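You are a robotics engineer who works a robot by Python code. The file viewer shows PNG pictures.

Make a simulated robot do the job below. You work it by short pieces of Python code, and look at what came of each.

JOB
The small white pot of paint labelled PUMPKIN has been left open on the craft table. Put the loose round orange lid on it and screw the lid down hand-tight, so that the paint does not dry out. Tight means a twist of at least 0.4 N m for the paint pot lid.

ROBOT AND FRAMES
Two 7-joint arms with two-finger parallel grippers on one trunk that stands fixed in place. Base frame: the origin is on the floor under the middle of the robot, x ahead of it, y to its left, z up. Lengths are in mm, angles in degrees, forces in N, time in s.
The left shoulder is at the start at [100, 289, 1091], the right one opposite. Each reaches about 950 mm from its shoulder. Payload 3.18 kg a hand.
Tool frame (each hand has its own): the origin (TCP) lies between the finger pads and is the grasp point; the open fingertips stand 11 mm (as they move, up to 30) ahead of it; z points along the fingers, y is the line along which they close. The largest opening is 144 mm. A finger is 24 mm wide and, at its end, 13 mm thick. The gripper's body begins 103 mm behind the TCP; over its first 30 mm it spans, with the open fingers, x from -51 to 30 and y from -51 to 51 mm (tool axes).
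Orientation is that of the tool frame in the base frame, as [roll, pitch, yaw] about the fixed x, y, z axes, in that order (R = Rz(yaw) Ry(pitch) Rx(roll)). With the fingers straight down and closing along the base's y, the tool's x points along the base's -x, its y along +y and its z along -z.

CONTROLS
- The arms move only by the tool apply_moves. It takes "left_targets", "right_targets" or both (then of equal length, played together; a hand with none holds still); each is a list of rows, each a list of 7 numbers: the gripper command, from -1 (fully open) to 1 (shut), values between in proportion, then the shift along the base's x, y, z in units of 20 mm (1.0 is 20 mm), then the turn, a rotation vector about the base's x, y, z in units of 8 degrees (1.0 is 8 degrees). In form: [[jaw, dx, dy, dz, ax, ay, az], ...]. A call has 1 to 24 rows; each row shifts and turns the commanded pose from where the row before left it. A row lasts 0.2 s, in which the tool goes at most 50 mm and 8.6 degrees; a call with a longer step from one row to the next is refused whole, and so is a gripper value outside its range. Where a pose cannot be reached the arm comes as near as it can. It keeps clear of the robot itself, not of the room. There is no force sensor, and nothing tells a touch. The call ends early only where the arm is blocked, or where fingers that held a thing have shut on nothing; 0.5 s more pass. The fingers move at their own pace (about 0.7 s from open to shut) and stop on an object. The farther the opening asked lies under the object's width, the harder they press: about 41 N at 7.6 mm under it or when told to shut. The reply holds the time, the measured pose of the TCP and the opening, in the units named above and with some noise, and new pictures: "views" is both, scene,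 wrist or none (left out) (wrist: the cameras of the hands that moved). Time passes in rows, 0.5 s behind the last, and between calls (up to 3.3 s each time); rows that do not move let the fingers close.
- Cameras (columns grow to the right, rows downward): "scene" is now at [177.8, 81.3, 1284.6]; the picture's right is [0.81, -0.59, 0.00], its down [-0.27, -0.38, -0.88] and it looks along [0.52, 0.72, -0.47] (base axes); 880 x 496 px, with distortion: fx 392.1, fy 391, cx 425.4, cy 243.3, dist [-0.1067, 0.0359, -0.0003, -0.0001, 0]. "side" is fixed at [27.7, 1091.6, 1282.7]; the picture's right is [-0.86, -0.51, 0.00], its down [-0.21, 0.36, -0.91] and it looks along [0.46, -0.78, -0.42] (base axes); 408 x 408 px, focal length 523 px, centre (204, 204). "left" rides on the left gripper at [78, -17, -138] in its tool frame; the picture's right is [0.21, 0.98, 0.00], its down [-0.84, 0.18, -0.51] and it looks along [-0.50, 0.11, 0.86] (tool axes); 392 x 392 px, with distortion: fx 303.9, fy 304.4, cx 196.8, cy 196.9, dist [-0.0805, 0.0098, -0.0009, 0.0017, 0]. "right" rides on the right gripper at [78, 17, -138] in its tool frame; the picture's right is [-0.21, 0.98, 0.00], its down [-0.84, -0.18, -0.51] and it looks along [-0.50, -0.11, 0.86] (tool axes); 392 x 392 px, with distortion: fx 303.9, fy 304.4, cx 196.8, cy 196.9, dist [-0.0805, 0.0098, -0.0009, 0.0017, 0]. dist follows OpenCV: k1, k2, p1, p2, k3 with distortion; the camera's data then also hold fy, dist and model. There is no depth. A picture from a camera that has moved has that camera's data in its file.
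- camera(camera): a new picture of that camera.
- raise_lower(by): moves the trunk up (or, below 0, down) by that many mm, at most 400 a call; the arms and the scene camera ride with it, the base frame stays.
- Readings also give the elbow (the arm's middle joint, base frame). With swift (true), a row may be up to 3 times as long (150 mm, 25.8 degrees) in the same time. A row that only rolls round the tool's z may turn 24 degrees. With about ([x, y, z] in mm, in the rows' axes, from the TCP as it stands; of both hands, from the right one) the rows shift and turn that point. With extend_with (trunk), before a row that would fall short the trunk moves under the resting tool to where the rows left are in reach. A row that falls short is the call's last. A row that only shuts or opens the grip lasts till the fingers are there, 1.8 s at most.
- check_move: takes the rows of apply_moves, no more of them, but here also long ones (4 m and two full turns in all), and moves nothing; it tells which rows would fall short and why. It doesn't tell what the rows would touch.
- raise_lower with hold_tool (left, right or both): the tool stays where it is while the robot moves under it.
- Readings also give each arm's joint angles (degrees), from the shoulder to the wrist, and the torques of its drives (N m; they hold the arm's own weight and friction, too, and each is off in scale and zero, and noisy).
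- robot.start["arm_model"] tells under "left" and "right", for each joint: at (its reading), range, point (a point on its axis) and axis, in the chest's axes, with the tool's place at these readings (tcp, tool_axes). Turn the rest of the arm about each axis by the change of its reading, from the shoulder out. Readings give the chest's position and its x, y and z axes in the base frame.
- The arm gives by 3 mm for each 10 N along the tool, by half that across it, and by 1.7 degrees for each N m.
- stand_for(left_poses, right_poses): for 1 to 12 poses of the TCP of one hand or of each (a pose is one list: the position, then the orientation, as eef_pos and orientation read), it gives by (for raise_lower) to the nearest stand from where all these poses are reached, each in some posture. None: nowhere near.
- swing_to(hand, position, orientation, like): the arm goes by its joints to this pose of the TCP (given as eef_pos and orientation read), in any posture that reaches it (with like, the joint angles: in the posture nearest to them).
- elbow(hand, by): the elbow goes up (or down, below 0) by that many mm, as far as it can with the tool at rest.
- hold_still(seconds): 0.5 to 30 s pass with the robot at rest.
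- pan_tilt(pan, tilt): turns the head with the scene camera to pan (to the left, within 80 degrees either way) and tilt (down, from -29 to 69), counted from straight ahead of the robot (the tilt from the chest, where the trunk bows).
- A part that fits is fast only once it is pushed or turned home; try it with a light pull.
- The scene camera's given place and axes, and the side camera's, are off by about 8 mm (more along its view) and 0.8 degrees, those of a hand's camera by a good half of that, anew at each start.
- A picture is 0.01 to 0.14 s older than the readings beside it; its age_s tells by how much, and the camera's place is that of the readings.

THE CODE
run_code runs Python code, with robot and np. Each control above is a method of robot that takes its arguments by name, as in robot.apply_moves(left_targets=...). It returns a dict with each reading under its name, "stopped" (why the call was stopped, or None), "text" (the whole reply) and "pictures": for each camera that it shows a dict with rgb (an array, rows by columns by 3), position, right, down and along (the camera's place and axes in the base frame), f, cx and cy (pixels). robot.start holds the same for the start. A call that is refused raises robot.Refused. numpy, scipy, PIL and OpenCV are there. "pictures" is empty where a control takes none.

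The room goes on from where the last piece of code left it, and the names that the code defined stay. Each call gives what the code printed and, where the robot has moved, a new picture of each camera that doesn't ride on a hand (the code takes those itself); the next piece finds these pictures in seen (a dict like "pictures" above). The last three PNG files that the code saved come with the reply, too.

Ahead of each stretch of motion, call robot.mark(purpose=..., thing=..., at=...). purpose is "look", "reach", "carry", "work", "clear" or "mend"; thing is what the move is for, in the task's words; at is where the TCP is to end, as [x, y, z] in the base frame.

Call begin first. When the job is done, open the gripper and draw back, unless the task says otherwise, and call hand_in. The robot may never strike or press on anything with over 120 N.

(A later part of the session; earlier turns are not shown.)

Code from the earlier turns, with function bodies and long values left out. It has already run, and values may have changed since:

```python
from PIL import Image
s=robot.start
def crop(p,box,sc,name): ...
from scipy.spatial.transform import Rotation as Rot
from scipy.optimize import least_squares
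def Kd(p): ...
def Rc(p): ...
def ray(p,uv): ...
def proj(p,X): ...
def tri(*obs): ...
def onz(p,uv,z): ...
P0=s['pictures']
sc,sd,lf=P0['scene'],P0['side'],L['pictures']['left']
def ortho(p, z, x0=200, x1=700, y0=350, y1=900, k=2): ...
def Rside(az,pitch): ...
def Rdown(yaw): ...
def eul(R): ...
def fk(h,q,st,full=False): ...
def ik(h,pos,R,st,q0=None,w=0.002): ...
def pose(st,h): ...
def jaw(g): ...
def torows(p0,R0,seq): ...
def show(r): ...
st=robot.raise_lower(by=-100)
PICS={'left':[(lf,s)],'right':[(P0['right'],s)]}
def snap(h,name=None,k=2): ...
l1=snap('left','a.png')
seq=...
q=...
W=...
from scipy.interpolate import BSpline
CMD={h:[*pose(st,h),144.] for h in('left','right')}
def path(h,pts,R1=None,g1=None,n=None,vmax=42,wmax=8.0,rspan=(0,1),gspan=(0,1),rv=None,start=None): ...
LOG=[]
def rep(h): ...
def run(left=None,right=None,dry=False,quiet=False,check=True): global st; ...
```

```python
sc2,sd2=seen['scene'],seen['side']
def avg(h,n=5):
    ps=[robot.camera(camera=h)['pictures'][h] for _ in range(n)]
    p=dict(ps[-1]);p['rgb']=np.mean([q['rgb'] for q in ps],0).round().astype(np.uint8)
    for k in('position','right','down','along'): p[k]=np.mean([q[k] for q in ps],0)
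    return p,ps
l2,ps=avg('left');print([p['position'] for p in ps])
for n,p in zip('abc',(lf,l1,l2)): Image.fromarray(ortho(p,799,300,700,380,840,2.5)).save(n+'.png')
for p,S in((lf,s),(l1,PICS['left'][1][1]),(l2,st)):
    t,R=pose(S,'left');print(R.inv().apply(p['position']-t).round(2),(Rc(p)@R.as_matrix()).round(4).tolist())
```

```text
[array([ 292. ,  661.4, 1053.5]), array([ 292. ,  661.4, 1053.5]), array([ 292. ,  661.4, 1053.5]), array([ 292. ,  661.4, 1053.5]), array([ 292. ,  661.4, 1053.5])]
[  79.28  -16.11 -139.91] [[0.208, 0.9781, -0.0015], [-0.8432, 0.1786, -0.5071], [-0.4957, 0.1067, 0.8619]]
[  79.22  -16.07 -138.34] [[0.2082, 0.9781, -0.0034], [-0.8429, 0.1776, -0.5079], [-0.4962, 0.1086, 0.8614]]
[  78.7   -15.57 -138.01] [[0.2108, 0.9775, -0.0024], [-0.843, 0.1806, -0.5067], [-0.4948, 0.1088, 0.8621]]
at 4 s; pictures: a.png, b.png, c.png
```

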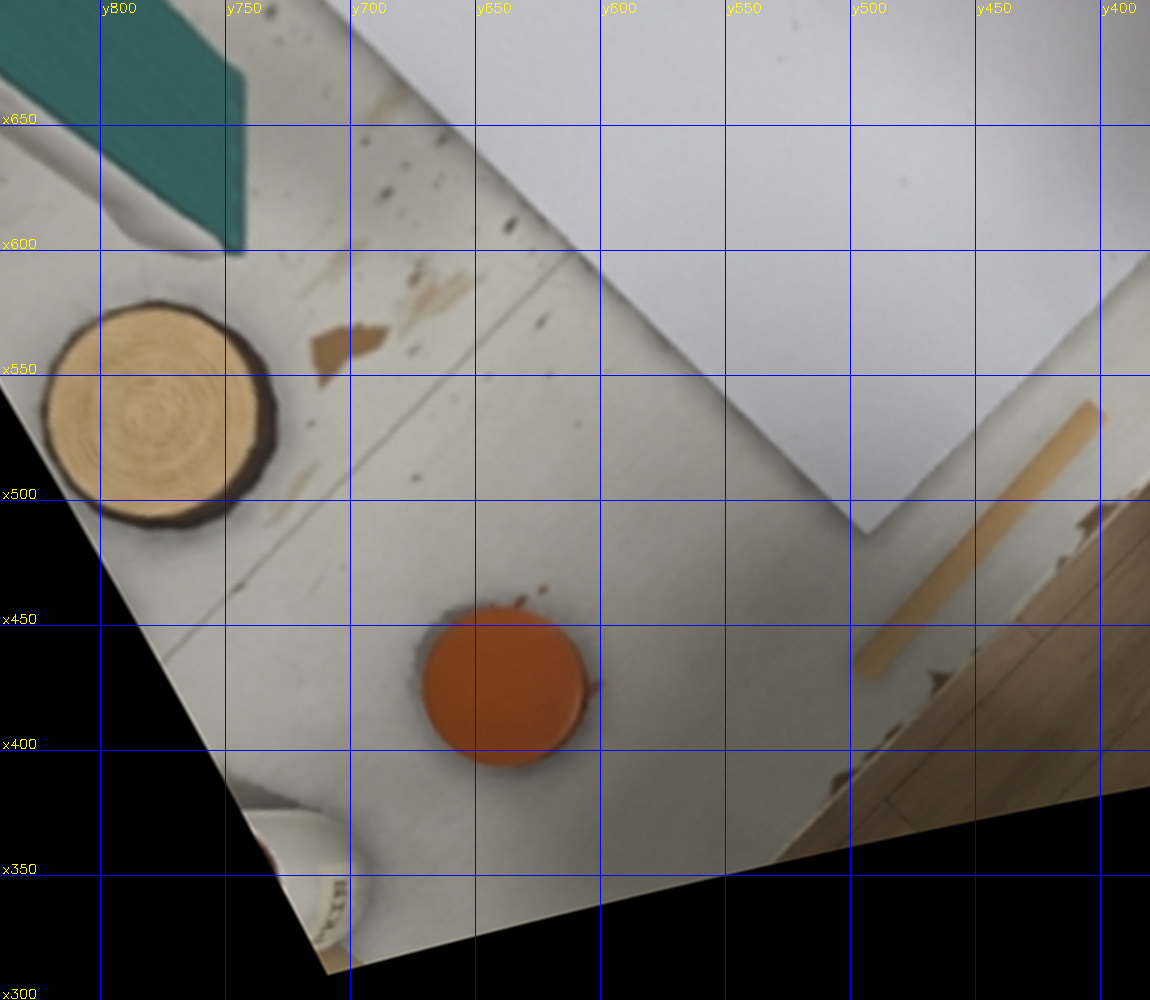

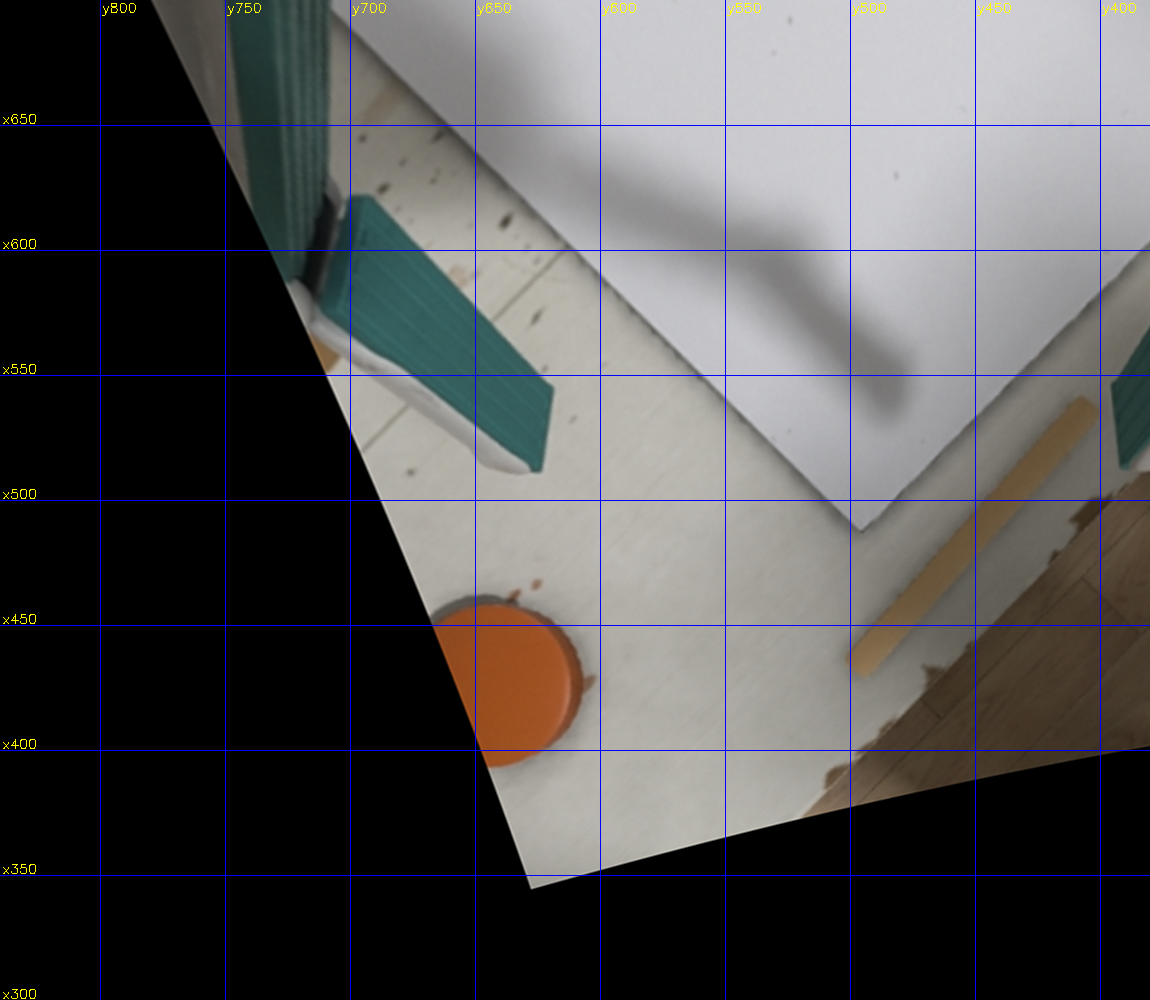

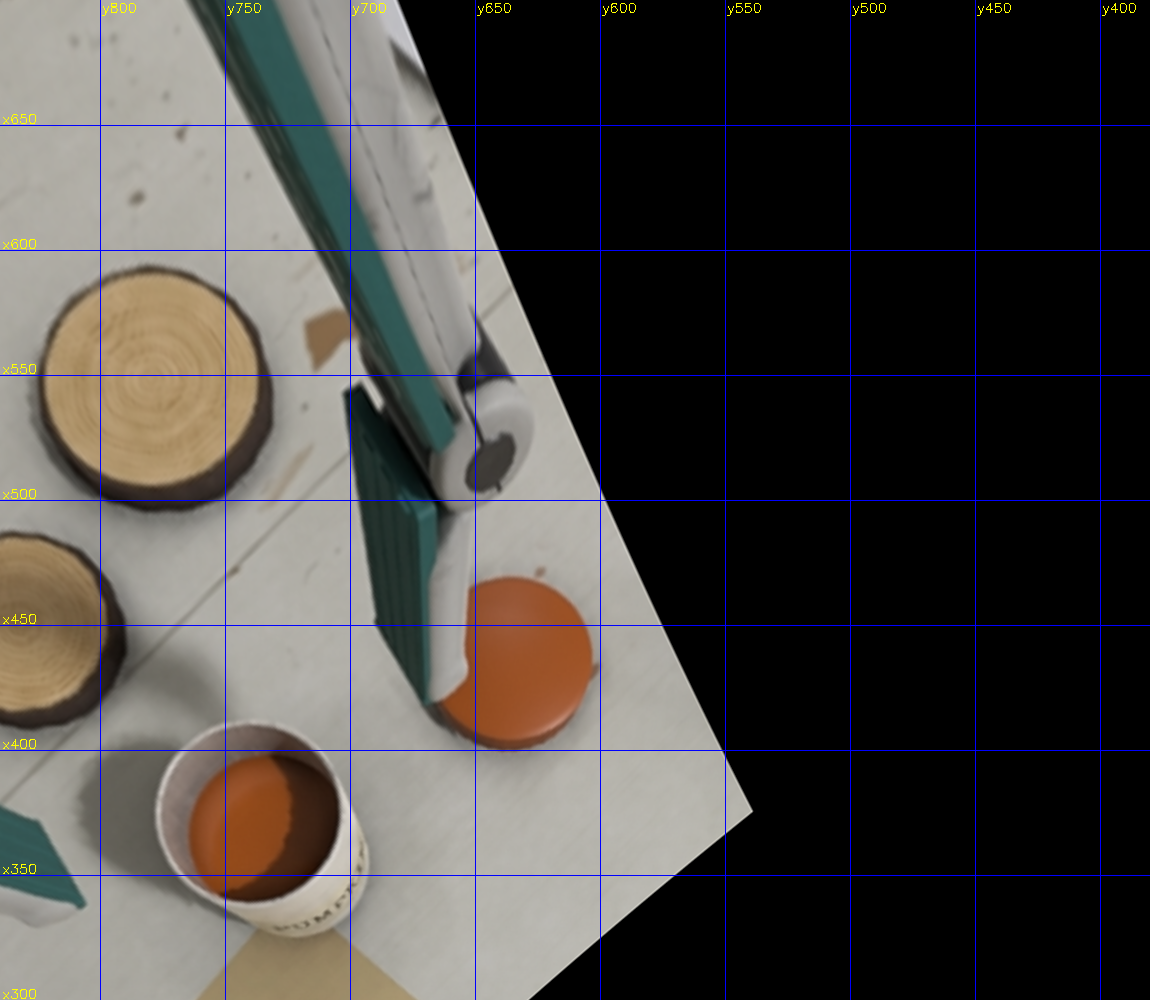

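```python
V=[lf,l1,l2]
F={'drop':('t',[(543,590),(536.5,584),(540,571.5)]),'A':('t',[(416,478),(410.5,472),None]),'B':('t',[(510,226),(505,221),None]),'C':('t',[(542,322),(537,318),None]),'D':('t',[(386,193),(383,189),None]),'E':('t',[(365,141),(362,138),None]),
'c1':('t',[(321,389),None,(315,373)]),'c2':('t',[(310,340),None,(304,322)]),'seam':('t',[(238,587),None,(234,571)]),'e1':('t',[(928,672),(922,666),None]),'e2':('t',[(1076,523),(1070,519),None]),
'wood':('f',[(155,412),None,(150,378)]),'bc':('b',[(868,535),(861,531),None]),'bs':('b',[(903,181),(896,175),None])}
OBS={k:(t,{i:proj(V[i],[700-c[1]/2.5,840-c[0]/2.5,799])[0] for i,c in enumerate(o) if c}) for k,(t,o) in F.items()}
def corr(p,x):
    R=Rc(p);q=dict(p);q['position']=np.array(p['position'])+R.T@x[:3]
    R2=Rot.from_rotvec(x[3:6],degrees=True).as_matrix()@R;q['right'],q['down'],q['along']=R2;return q
TL=dict(l2,position=np.array([79.07,-15.9,-138.7]),right=[0.209,0.978,-0.0024],down=[-0.843,0.179,-0.5072],along=[-0.4956,0.108,0.8618])
FING=[(143.8,np.array([(113,304),(115,384),(651,403),(617,470)])/2-.5),(95.3,np.array([(331,449),(325,560),(833,545),(795,643)])/3-.5)]
def BA(usef=True):
    keys=list(OBS);nv=len(V);nf=len(FING)
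    X0=np.array([onz(V[min(OBS[k][1])],OBS[k][1][min(OBS[k][1])],802) for k in keys])
    def f(x):
        m=x[:6];zt,zb,w=x[6:9];tz=x[9:9+nf];dv=x[9+nf:9+nf+6*nv].reshape(-1,6);X=x[9+nf+6*nv:].reshape(-1,3)
        r=[m[:3]/3,m[3:]/0.35,[(w-12)/1,(tz[0]-11)/0.7],(dv[:,:3]/0.4).ravel(),(dv[:,3:]/0.06).ravel()]
        C=[corr(v,m+d) for v,d in zip(V,dv)]
        for k,P in zip(keys,X):
            t,o=OBS[k]
            if t!='f': r.append([(P[2]-(zt if t=='t' else zb))/0.05])
            for i,uv in o.items(): r.append((proj(C[i],P)[0]-uv)/0.4)
        if usef:
            T=corr(TL,m)
            for (g,uv),z in zip(FING,tz):
                e=(proj(T,[[w,-g/2,z],[-w,-g/2,z],[w,g/2,z],[-w,g/2,z]])-uv).ravel()/1.0
                r.append(np.nan_to_num(e))
        else: r.append(tz[1:]-20)
        return np.concatenate(r)
    r=least_squares(f,np.r_[np.zeros(6),800,805,12,[11]+[22]*(nf-1),np.zeros(6*nv),X0.ravel()])
    sd_=np.sqrt(np.diag(np.linalg.pinv(r.jac.T@r.jac)))
    print('fit',r.x[:9+nf].round(2),'\n sd',sd_[:9+nf].round(2),'rms',np.sqrt(np.mean(r.fun**2)).round(2))
    return r.x[:6],dict(zip(keys,r.x[9+nf+6*nv:].reshape(-1,3)))
np.set_printoptions(suppress=True,linewidth=160)
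BA(False);ML,PT=BA()
print({k:v.round(1) for k,v in PT.items()})
crop(l2,(150,90,255,210),9,'a.png');crop(l2,(20,90,125,185),9,'b.png');crop(sc2,(200,200,330,310),8,'c.png')
```

```text
fit [  3.09   0.3    1.62   0.63  -0.4   -0.28 799.31 802.68  12.    11.    20.  ] 
 sd [2.14 2.67 2.49 0.2  0.19 0.25 2.76 4.98 1.   0.7  1.  ] rms 0.43
fit [  0.53  -6.86   6.55   0.41  -0.26  -0.41 794.87 798.27  11.73  10.39  24.43] 
 sd [0.58 0.62 0.78 0.17 0.17 0.12 1.16 4.33 0.22 0.68 0.98] rms 0.56
{'drop': array([464.2, 625.5, 794.9]), 'A': array([508.8, 675.7, 794.9]), 'B': array([608.6, 637.9, 794.9]), 'C': array([569.9, 625.2, 794.9]), 'D': array([622. , 686.9, 794.9]), 'E': array([642.6, 695.3, 794.9]), 'c1': array([543.8, 713.5, 794.9]), 'c2': array([563.7, 717.8, 794.9]), 'seam': array([465.9, 746. , 794.9]), 'e1': array([430.8, 473. , 794.9]), 'e2': array([488.6, 414.4, 794.9]), 'wood': array([532.5, 773.7, 804.5]), 'bc': array([483.9, 496.5, 798.3]), 'bs': array([622.9, 482.1, 798.3])}
at 4 s; pictures: a.png, b.png, c.png
```

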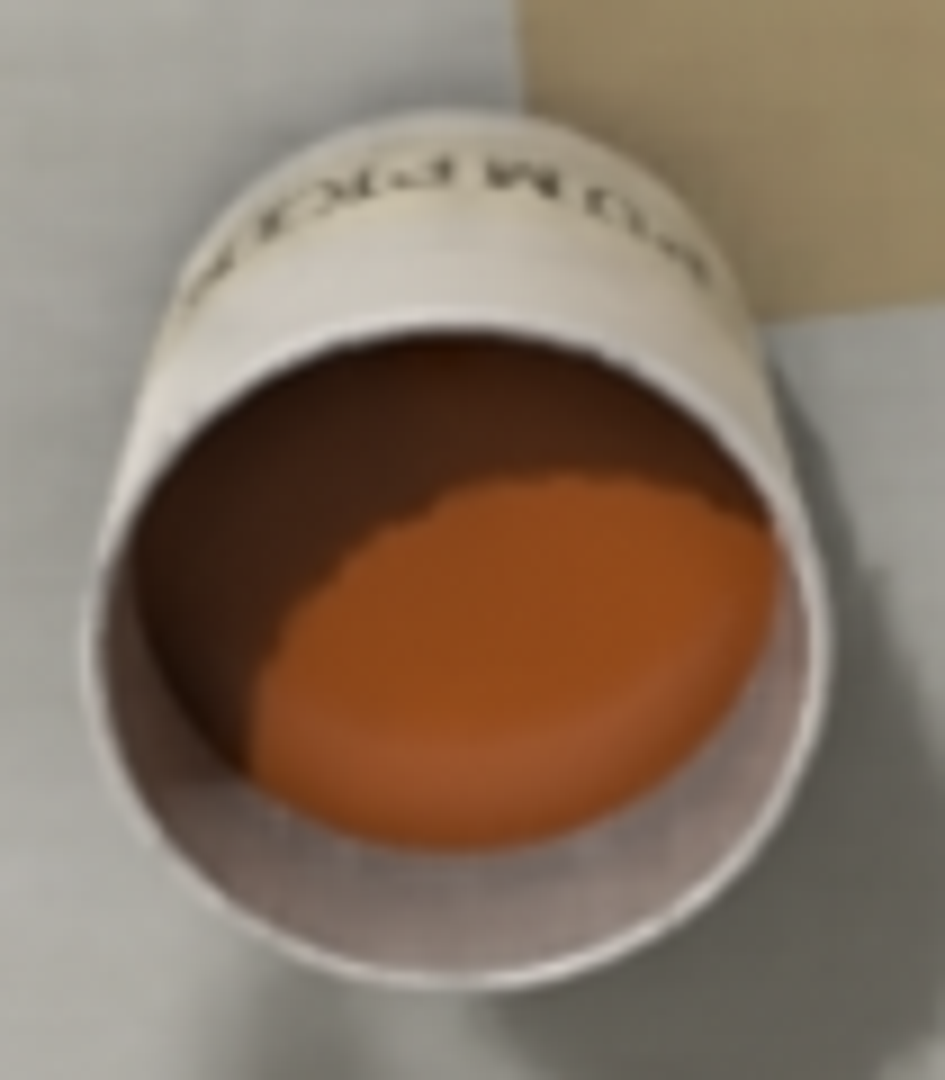

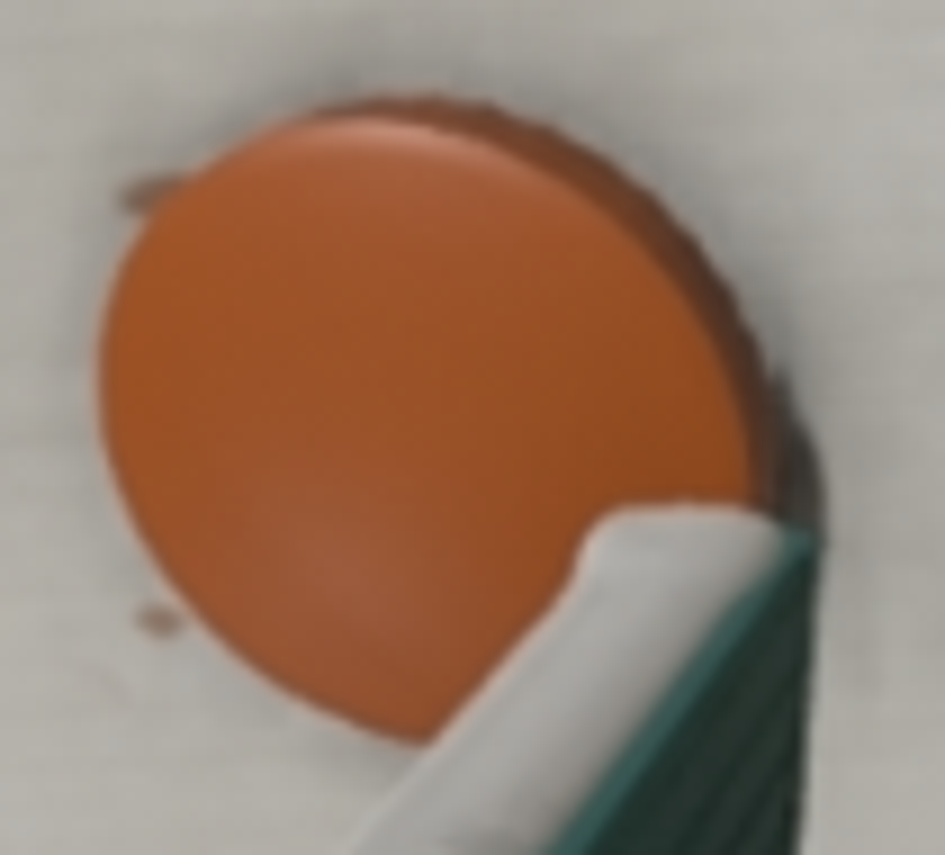

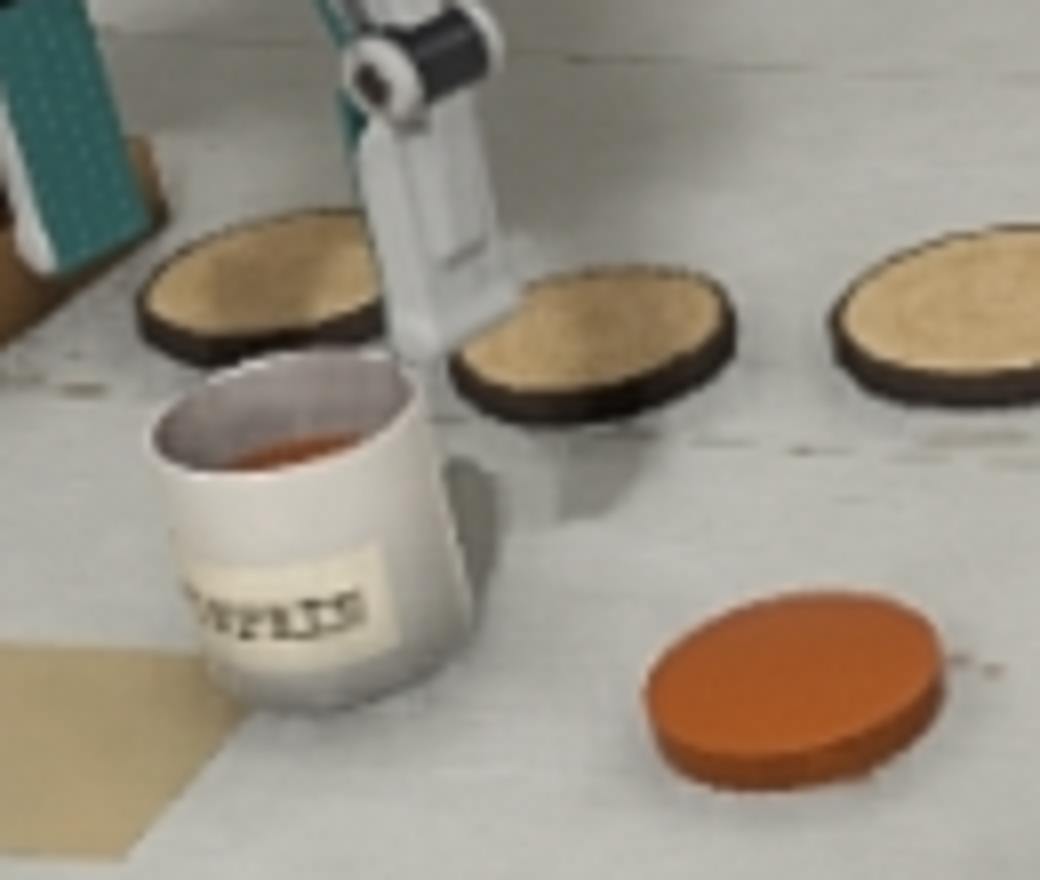

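```python
def px(pts,box,k): return np.array(pts,float)/k+np.array(box[:2])-.5
def circ(p,uvs,z):
    P=np.array([onz(p,u,z)[:2] for u in uvs]);c=P.mean(0)
    r=least_squares(lambda x:np.linalg.norm(P-x[:2],axis=1)-x[2],[*c,30]);return r.x.round(2),np.abs(r.fun).max().round(2)
rim=px([(88,640),(120,520),(250,370),(450,320),(620,355),(780,500),(822,640),(770,820),(620,950),(460,984),(280,945),(140,820)],(150,90),9)
base=px([(200,245),(300,150),(450,107),(560,122),(660,180),(725,255)],(150,90),9)
lidt=px([(98,370),(135,240),(250,140),(370,113),(520,150),(660,260),(740,420),(400,742),(260,678),(150,560)],(20,90),9)
lidb=px([(420,93),(530,120),(640,195),(730,300),(770,400)],(20,90),9)
for m,zt in((ML,794.9),(np.array([3.09,.3,1.62,.63,-.4,-.28]),799.3)):
    c=corr(l2,m)
    for z in(850,854,858,862):
        x,e=circ(c,rim,z);print('rim',z,x,e,'base r',[round(float(np.linalg.norm(onz(c,u,zt+1)[:2]-x[:2])),1) for u in base])
    for z in(zt+8,zt+10,zt+12):
        x,e=circ(c,lidt,z);print('lid',z,x,e,'base r',[round(float(np.linalg.norm(onz(c,u,zt)[:2]-x[:2])),1) for u in lidb])
```

```text
rim 850 [353.49 722.18  28.36] 0.37 base r [29.1, 30.1, 30.8, 31.2, 31.0, 30.9]
rim 854 [352.17 720.9   27.78] 0.37 base r [28.0, 28.4, 29.0, 29.4, 29.6, 30.0]
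rim 858 [350.86 719.62  27.2 ] 0.36 base r [26.9, 26.8, 27.1, 27.8, 28.3, 29.2]
rim 862 [349.55 718.34  26.61] 0.35 base r [25.8, 25.1, 25.3, 26.1, 27.1, 28.4]
lid 802.9 [426.88 637.79  31.19] 0.47 base r [31.6, 31.5, 30.8, 31.1, 31.3]
lid 804.9 [425.74 637.97  30.93] 0.46 base r [30.8, 30.5, 29.7, 30.0, 30.4]
lid 806.9 [424.61 638.16  30.67] 0.46 base r [30.0, 29.5, 28.6, 28.9, 29.4]
rim 850 [357.44 730.08  29.59] 0.41 base r [31.1, 32.6, 33.5, 33.7, 33.2, 32.7]
rim 854 [356.12 728.78  29.01] 0.4 base r [29.8, 30.9, 31.7, 32.0, 31.8, 31.6]
rim 858 [354.8  727.48  28.42] 0.39 base r [28.6, 29.2, 29.8, 30.3, 30.4, 30.7]
rim 862 [353.48 726.18  27.84] 0.39 base r [27.5, 27.5, 28.0, 28.6, 29.1, 29.8]
lid 807.3 [430.61 643.1   31.69] 0.52 base r [32.1, 32.0, 31.4, 31.6, 31.8]
lid 809.3 [429.47 643.27  31.43] 0.51 base r [31.3, 31.0, 30.2, 30.5, 30.9]
lid 811.3 [428.33 643.45  31.18] 0.51 base r [30.5, 30.0, 29.1, 29.4, 29.9]
at 4 s; pictures: none, as the robot has not moved
```

```python
robot.mark(purpose='reach',thing='pot of paint labelled PUMPKIN',at=[351,720,852])
run(left=path('left',[(350.5,720.5,900),(350.5,720.5,852)],g1=80,n=5))
l3,_=avg('left');st3=st;crop(l3,(0,0,392,392),3,'a.png')
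```

```text
left t 6.0 pos [349.6 721.6 851.1] ori [-179.8, -0.2, -150.0] gap 79.8 err [-0.9  1.1 -0.9] [-0.3  0.1  0. ] 
   q [92.9, 121.6, -57.0, 102.8, 143.4, -111.6, 52.6] tau [0.9, 12.8, 10.17, -2.59, -0.02, 0.08, -0.08]
at 6 s; pictures: scene, side, a.png
```

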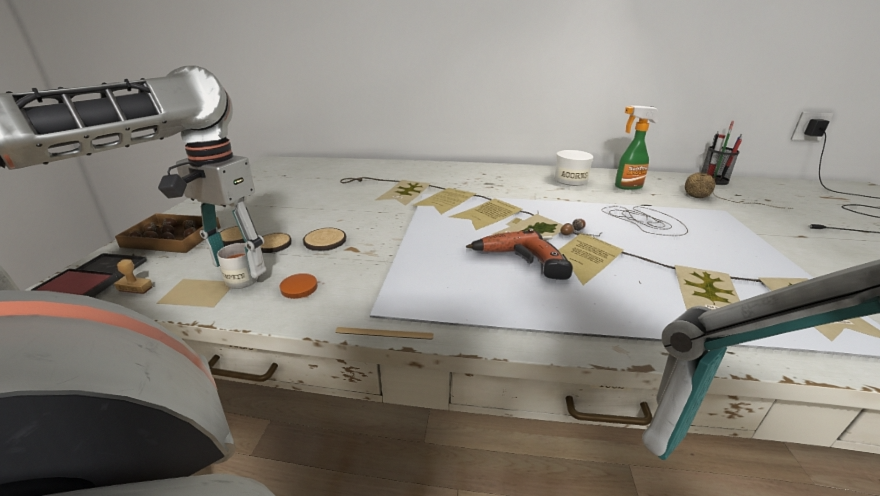

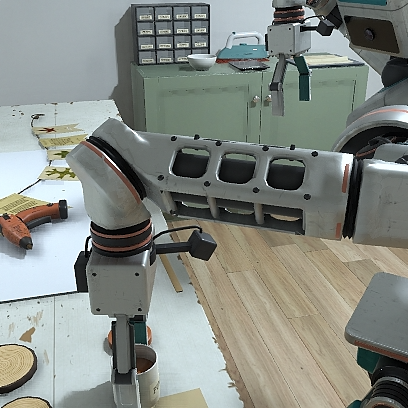

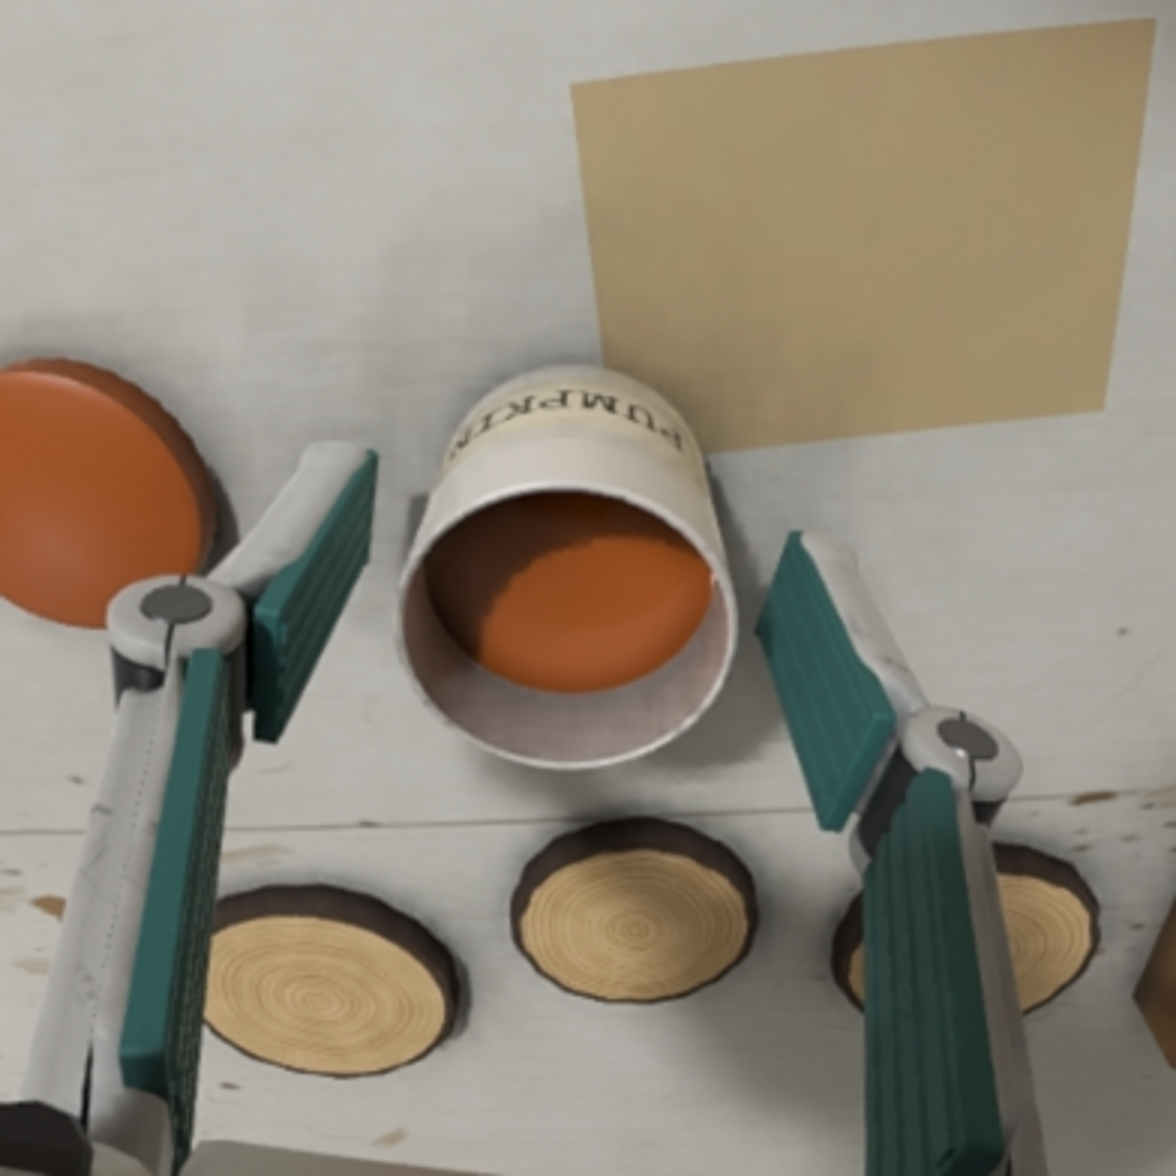

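```python
sc3,sd3=seen['scene'],seen['side']
V.append(l3)
def add(k,t,d,sc=3):
    OBS.setdefault(k,(t,{}))[1].update({i:np.array(u)/sc-.5 for i,u in d.items()})
add('k1','t',{2:(603,95),3:(570,85)});add('k2','t',{2:(1038,43),3:(1157,18)});add('k3','t',{2:(1013,343),3:(1105,409)})
add('s1','t',{2:(1038,526),3:(1122,631)});add('seam','t',{3:(368,824)});add('wood','f',{3:(317,1000)});add('wood2','f',{2:(645,785),3:(635,930)})
add('s2','t',{2:(294,948),3:(229,1086)});add('s3','t',{2:(433,997),3:(389,1138)});add('s4','t',{2:(1024,673),3:(1092,797)})
FING.append((79.9,np.array([(378,453),(370,561),(794,531),(755,629)])/3-.5))
M0,_=BA(False);ML,PT=BA()
rim3=px([(401,620),(425,548),(490,499),(570,486),(650,505),(712,555),(735,630),(712,705),(650,752),(570,767),(490,750),(425,697)],(0,0),3)
for m in(ML,M0):
  for z in(854,856,858,860,862): print(z,circ(corr(l2,m),rim,z),circ(corr(l3,m),rim3,z))
crop(sc3,(190,190,300,300),9,'a.png');crop(sd3,(80,290,190,408),8,'b.png')
```

```text
fit [  3.98  -4.76   1.92   0.48  -0.36  -0.05 801.33 803.6   12.    11.    20.    20.  ] 
 sd [2.08 2.25 2.41 0.18 0.19 0.24 2.61 4.87 1.   0.7  1.   1.  ] rms 0.55
fit [  0.63  -6.82   6.59   0.36  -0.22  -0.4  796.6  799.13  11.7   10.51  24.65  27.42] 
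 sd [0.52 0.59 0.76 0.16 0.15 0.1  1.04 4.31 0.18 0.67 0.98 1.  ] rms 0.58
854 (array([352.09, 720.73,  27.76]), np.float64(0.36)) (array([353.33, 721.17,  28.28]), np.float64(0.44))
856 (array([351.43, 720.1 ,  27.47]), np.float64(0.36)) (array([352.31, 720.32,  27.84]), np.float64(0.43))
858 (array([350.78, 719.46,  27.18]), np.float64(0.35)) (array([351.29, 719.47,  27.4 ]), np.float64(0.42))
860 (array([350.12, 718.83,  26.89]), np.float64(0.35)) (array([350.28, 718.62,  26.96]), np.float64(0.42))
862 (array([349.46, 718.19,  26.59]), np.float64(0.34)) (array([349.26, 717.77,  26.51]), np.float64(0.41))
854 (array([351.17, 725.06,  28.54]), np.float64(0.37)) (array([353.28, 726.04,  29.46]), np.float64(0.43))
856 (array([350.52, 724.42,  28.25]), np.float64(0.37)) (array([352.26, 725.18,  29.02]), np.float64(0.43))
858 (array([349.86, 723.78,  27.96]), np.float64(0.36)) (array([351.24, 724.33,  28.58]), np.float64(0.42))
860 (array([349.2 , 723.13,  27.66]), np.float64(0.36)) (array([350.22, 723.47,  28.14]), np.float64(0.42))
862 (array([348.55, 722.49,  27.37]), np.float64(0.36)) (array([349.21, 722.61,  27.69]), np.float64(0.41))
at 6 s; pictures: a.png, b.png
```

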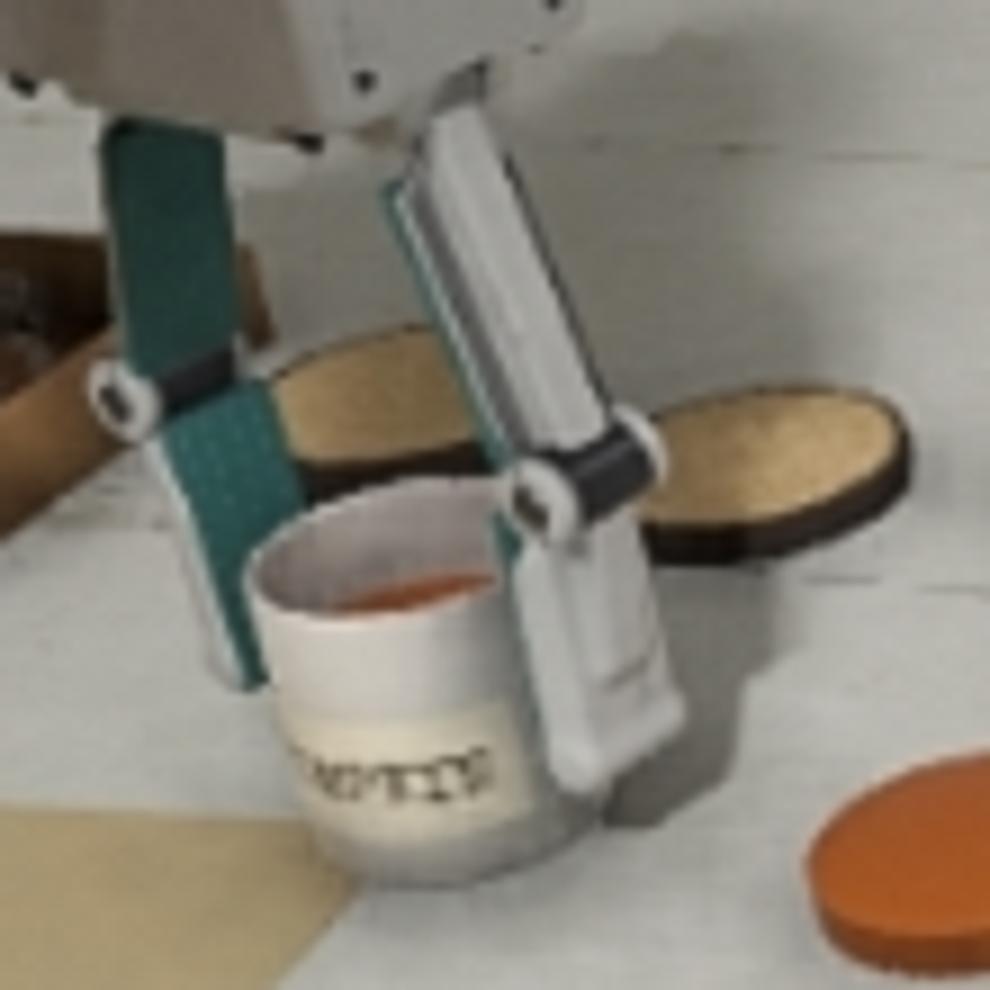

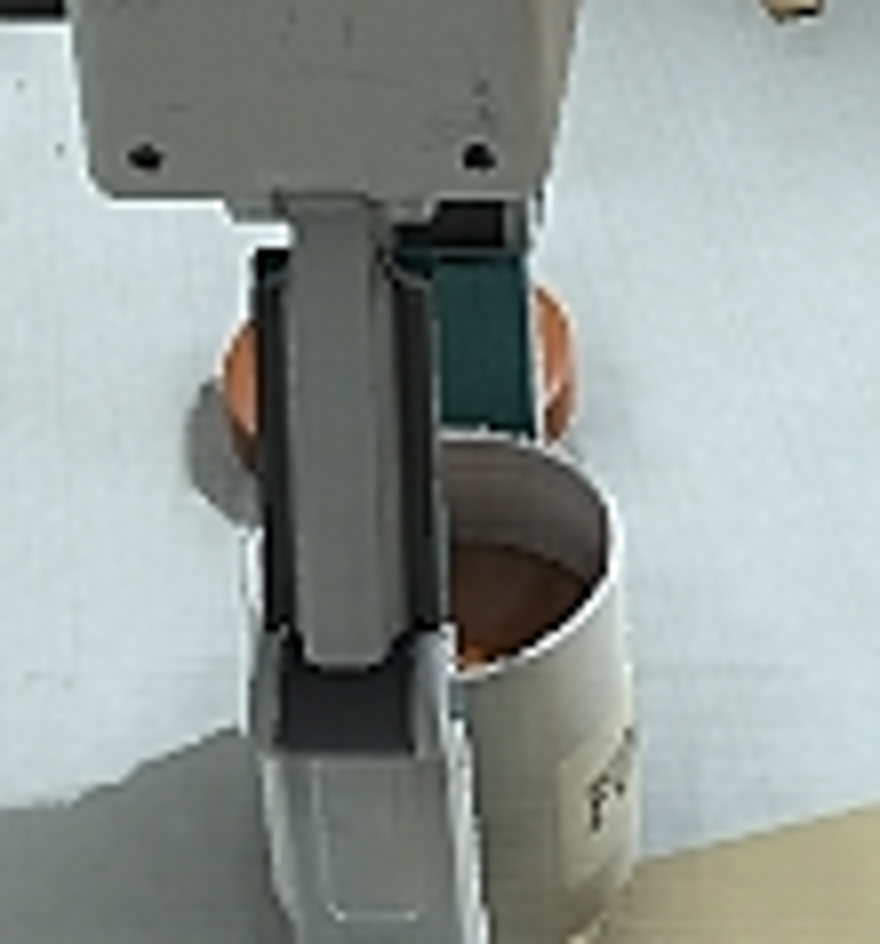

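```python
robot.mark(purpose='reach',thing='pot of paint labelled PUMPKIN',at=[351,719,852])
R=Rdown(210);p=np.array([351,718.6,852.])
run(left=[(p,R,68),(p,R,57),(p,R,47),(p,R,47)])
l4,_=avg('left');st4=st;crop(l4,(0,0,392,392),3,'a.png')
```

```text
left t 7.3 pos [350.7 719.2 851.3] ori [-179.8, -0.1, -150.0] gap 54.8 err [-0.3  0.6 -0.7] [-0.2 -0.   0. ] 
   q [92.8, 121.7, -56.8, 103.2, 143.3, -111.4, 52.9] tau [1.01, 12.82, 10.16, -2.32, 0.04, 0.11, 0.04]
at 7 s; pictures: scene, side, a.png
```

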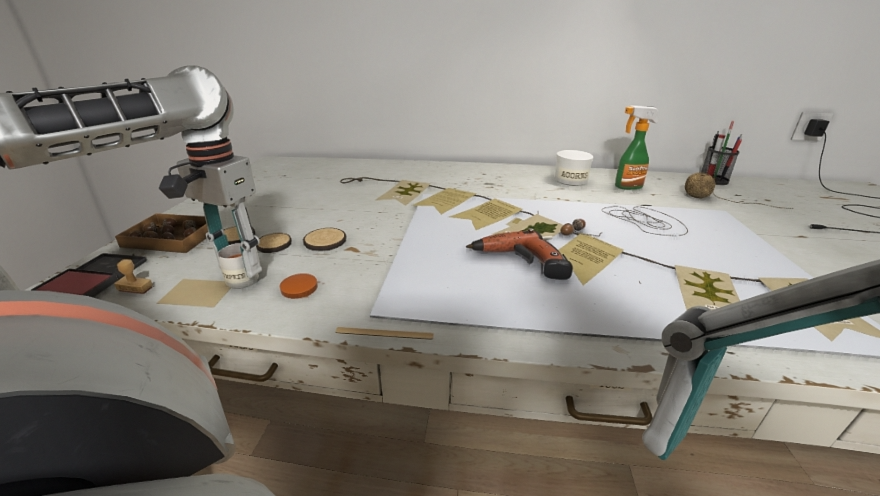

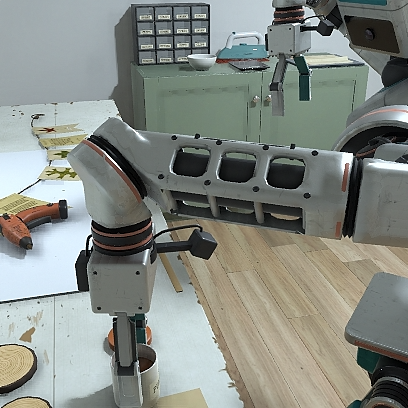

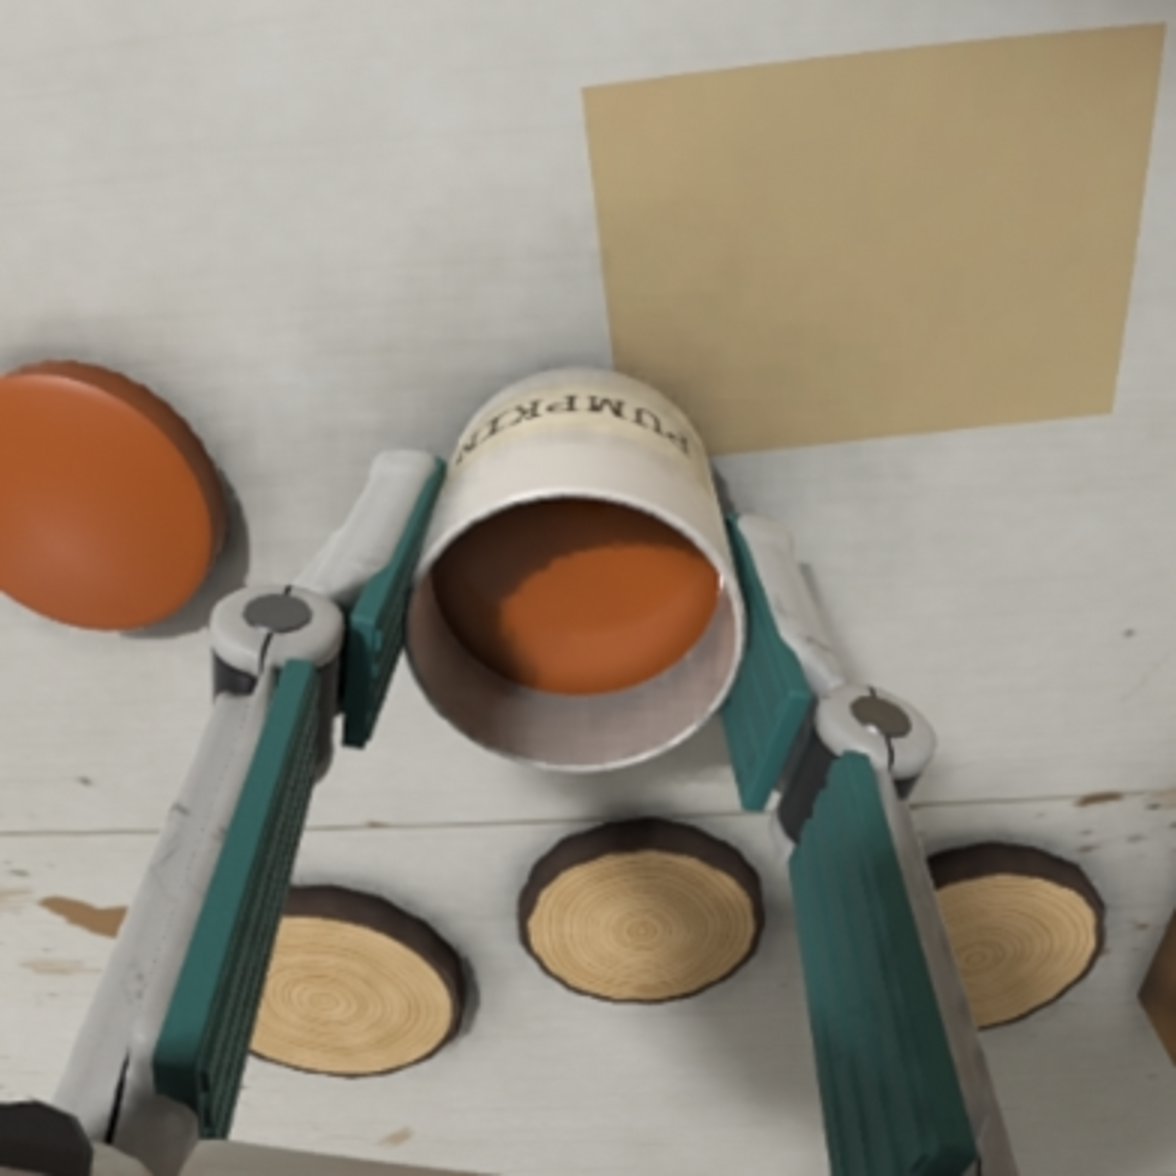

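```python
W=np.array([738.,296.]);RR=Rside(61,16)
GR=np.array([*W,824.])-RR.apply([0,0,15]);print(GR)
def hand_pts(g,h):
    P=[[x,y,z] for x in(-51,30) for y in(-51,51) for z in(-103,-133,-175)]
    P+=[[x,sy*(g/2+d),z] for x in(-12,12) for sy in(-1,1) for d in(0,13) for z in(30,0)]
    P+=[[x,sy*(g/2+20),-35] for x in(-17,17) for sy in(-1,1)]
    P+=[[78+a,(17 if h=='right' else -17)+b,-145+c] for a in(-22,22) for b in(-22,22) for c in(-22,22)]
    return np.array(P,float)
def clear(seq,h):
    o=[]
    for p,R,g in seq:
        P=R.apply(hand_pts(g,h))+p;dn=(896-P[:,0]-P[:,1])/2**.5;dz=P[:,2]-799
        o.append(round(float(np.where((dn>0)&(dz>0),np.hypot(dn,dz),np.maximum(dn,dz)).min())))
    return o
sl=path('left',[(351,718.6,905),(*W,905),(*W,868)],Rdown(152),n=22,rspan=(0.15,0.9))
sr=path('right',[GR-RR.apply([0,0,220]),GR-RR.apply([0,0,85])],RR,100,n=22,rspan=(0,1))
print(np.linalg.norm((RR*CMD['right'][1].inv()).as_rotvec(degrees=True)))
rows=np.array(torows(*CMD['right'][:2],sr));print(np.linalg.norm(rows[:,4:],axis=1).max()*8)
print(clear(sr,'right'),clear([(GR,RR,100),(GR,RR,55)],'right'))
run(left=sl,right=sr+[(GR,RR,100),(GR+RR.apply([0,0,15]),RR,100)],dry=True)
```

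```text
[731.00956623 283.38892366 828.13456034]
130.26365359334946
7.894766884445445
[301, 295, 286, 272, 256, 236, 216, 197, 178, 160, 143, 125, 109, 93, 78, 64, 54, 43, 35, 33, 33, 33] [9, 9]
24 rows: every row is in reach
at 7 s; pictures: scene, side
```

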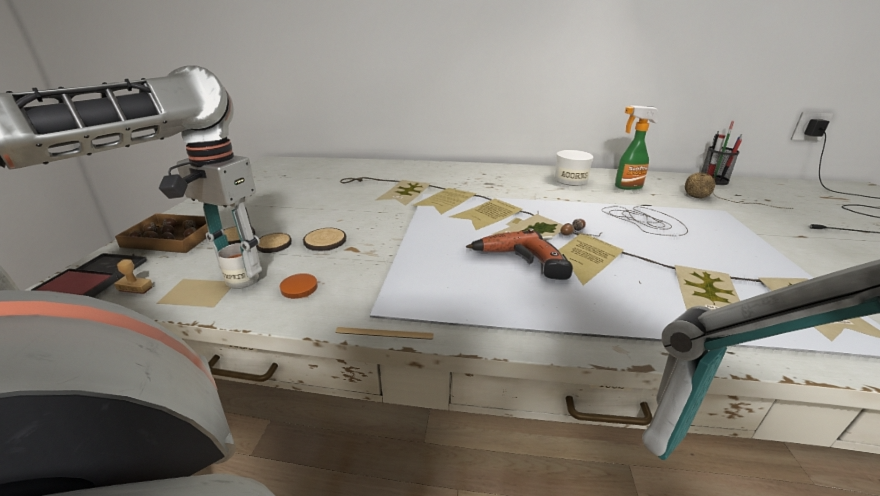

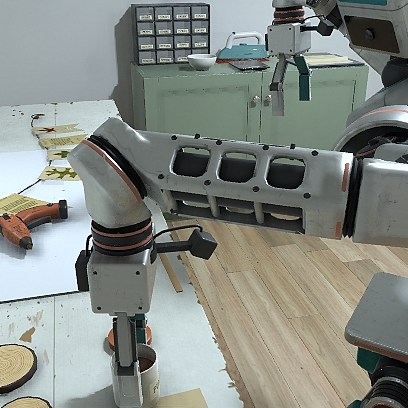

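```python
robot.mark(purpose='carry',thing='pot of paint labelled PUMPKIN',at=[738,296,857])
run(left=sl,right=sr)
print(st['chest position'],st['left_elbow'],st['right_elbow'])
l5,_=avg('left');r5,_=avg('right');st5=st;crop(l5,(0,0,392,392),3,'a.png');crop(r5,(0,0,392,392),3,'b.png')
```

```text
left t 12.7 pos [739.4 296.6 868.3] ori [179.6, -0.1, 152.0] gap 54.8 err [1.4 0.6 0.3] [ 0.4 -0.1 -0. ] 
   q [-29.0, 144.9, 67.4, 76.5, 146.6, -108.1, 43.6] tau [27.42, 2.67, 9.38, -3.9, 0.03, 0.03, -0.02]
right t 12.7 pos [691.7 211.8 851. ] ori [-179.2, -73.9, 60.1] gap 98.7 err [ 0.3 -0.1 -0.6] [ 0.   0.2 -0.1] 
   q [89.5, 4.9, -60.4, 98.6, -159.3, 52.2, 5.7] tau [22.12, -5.14, 8.32, 6.36, -0.37, -1.14, -0.03]
[148.8, -0.7, 996.4] [453.6, 473.1, 1113.5] [472.0, -292.0, 784.2]
at 13 s; pictures: scene, side, a.png, b.png
```

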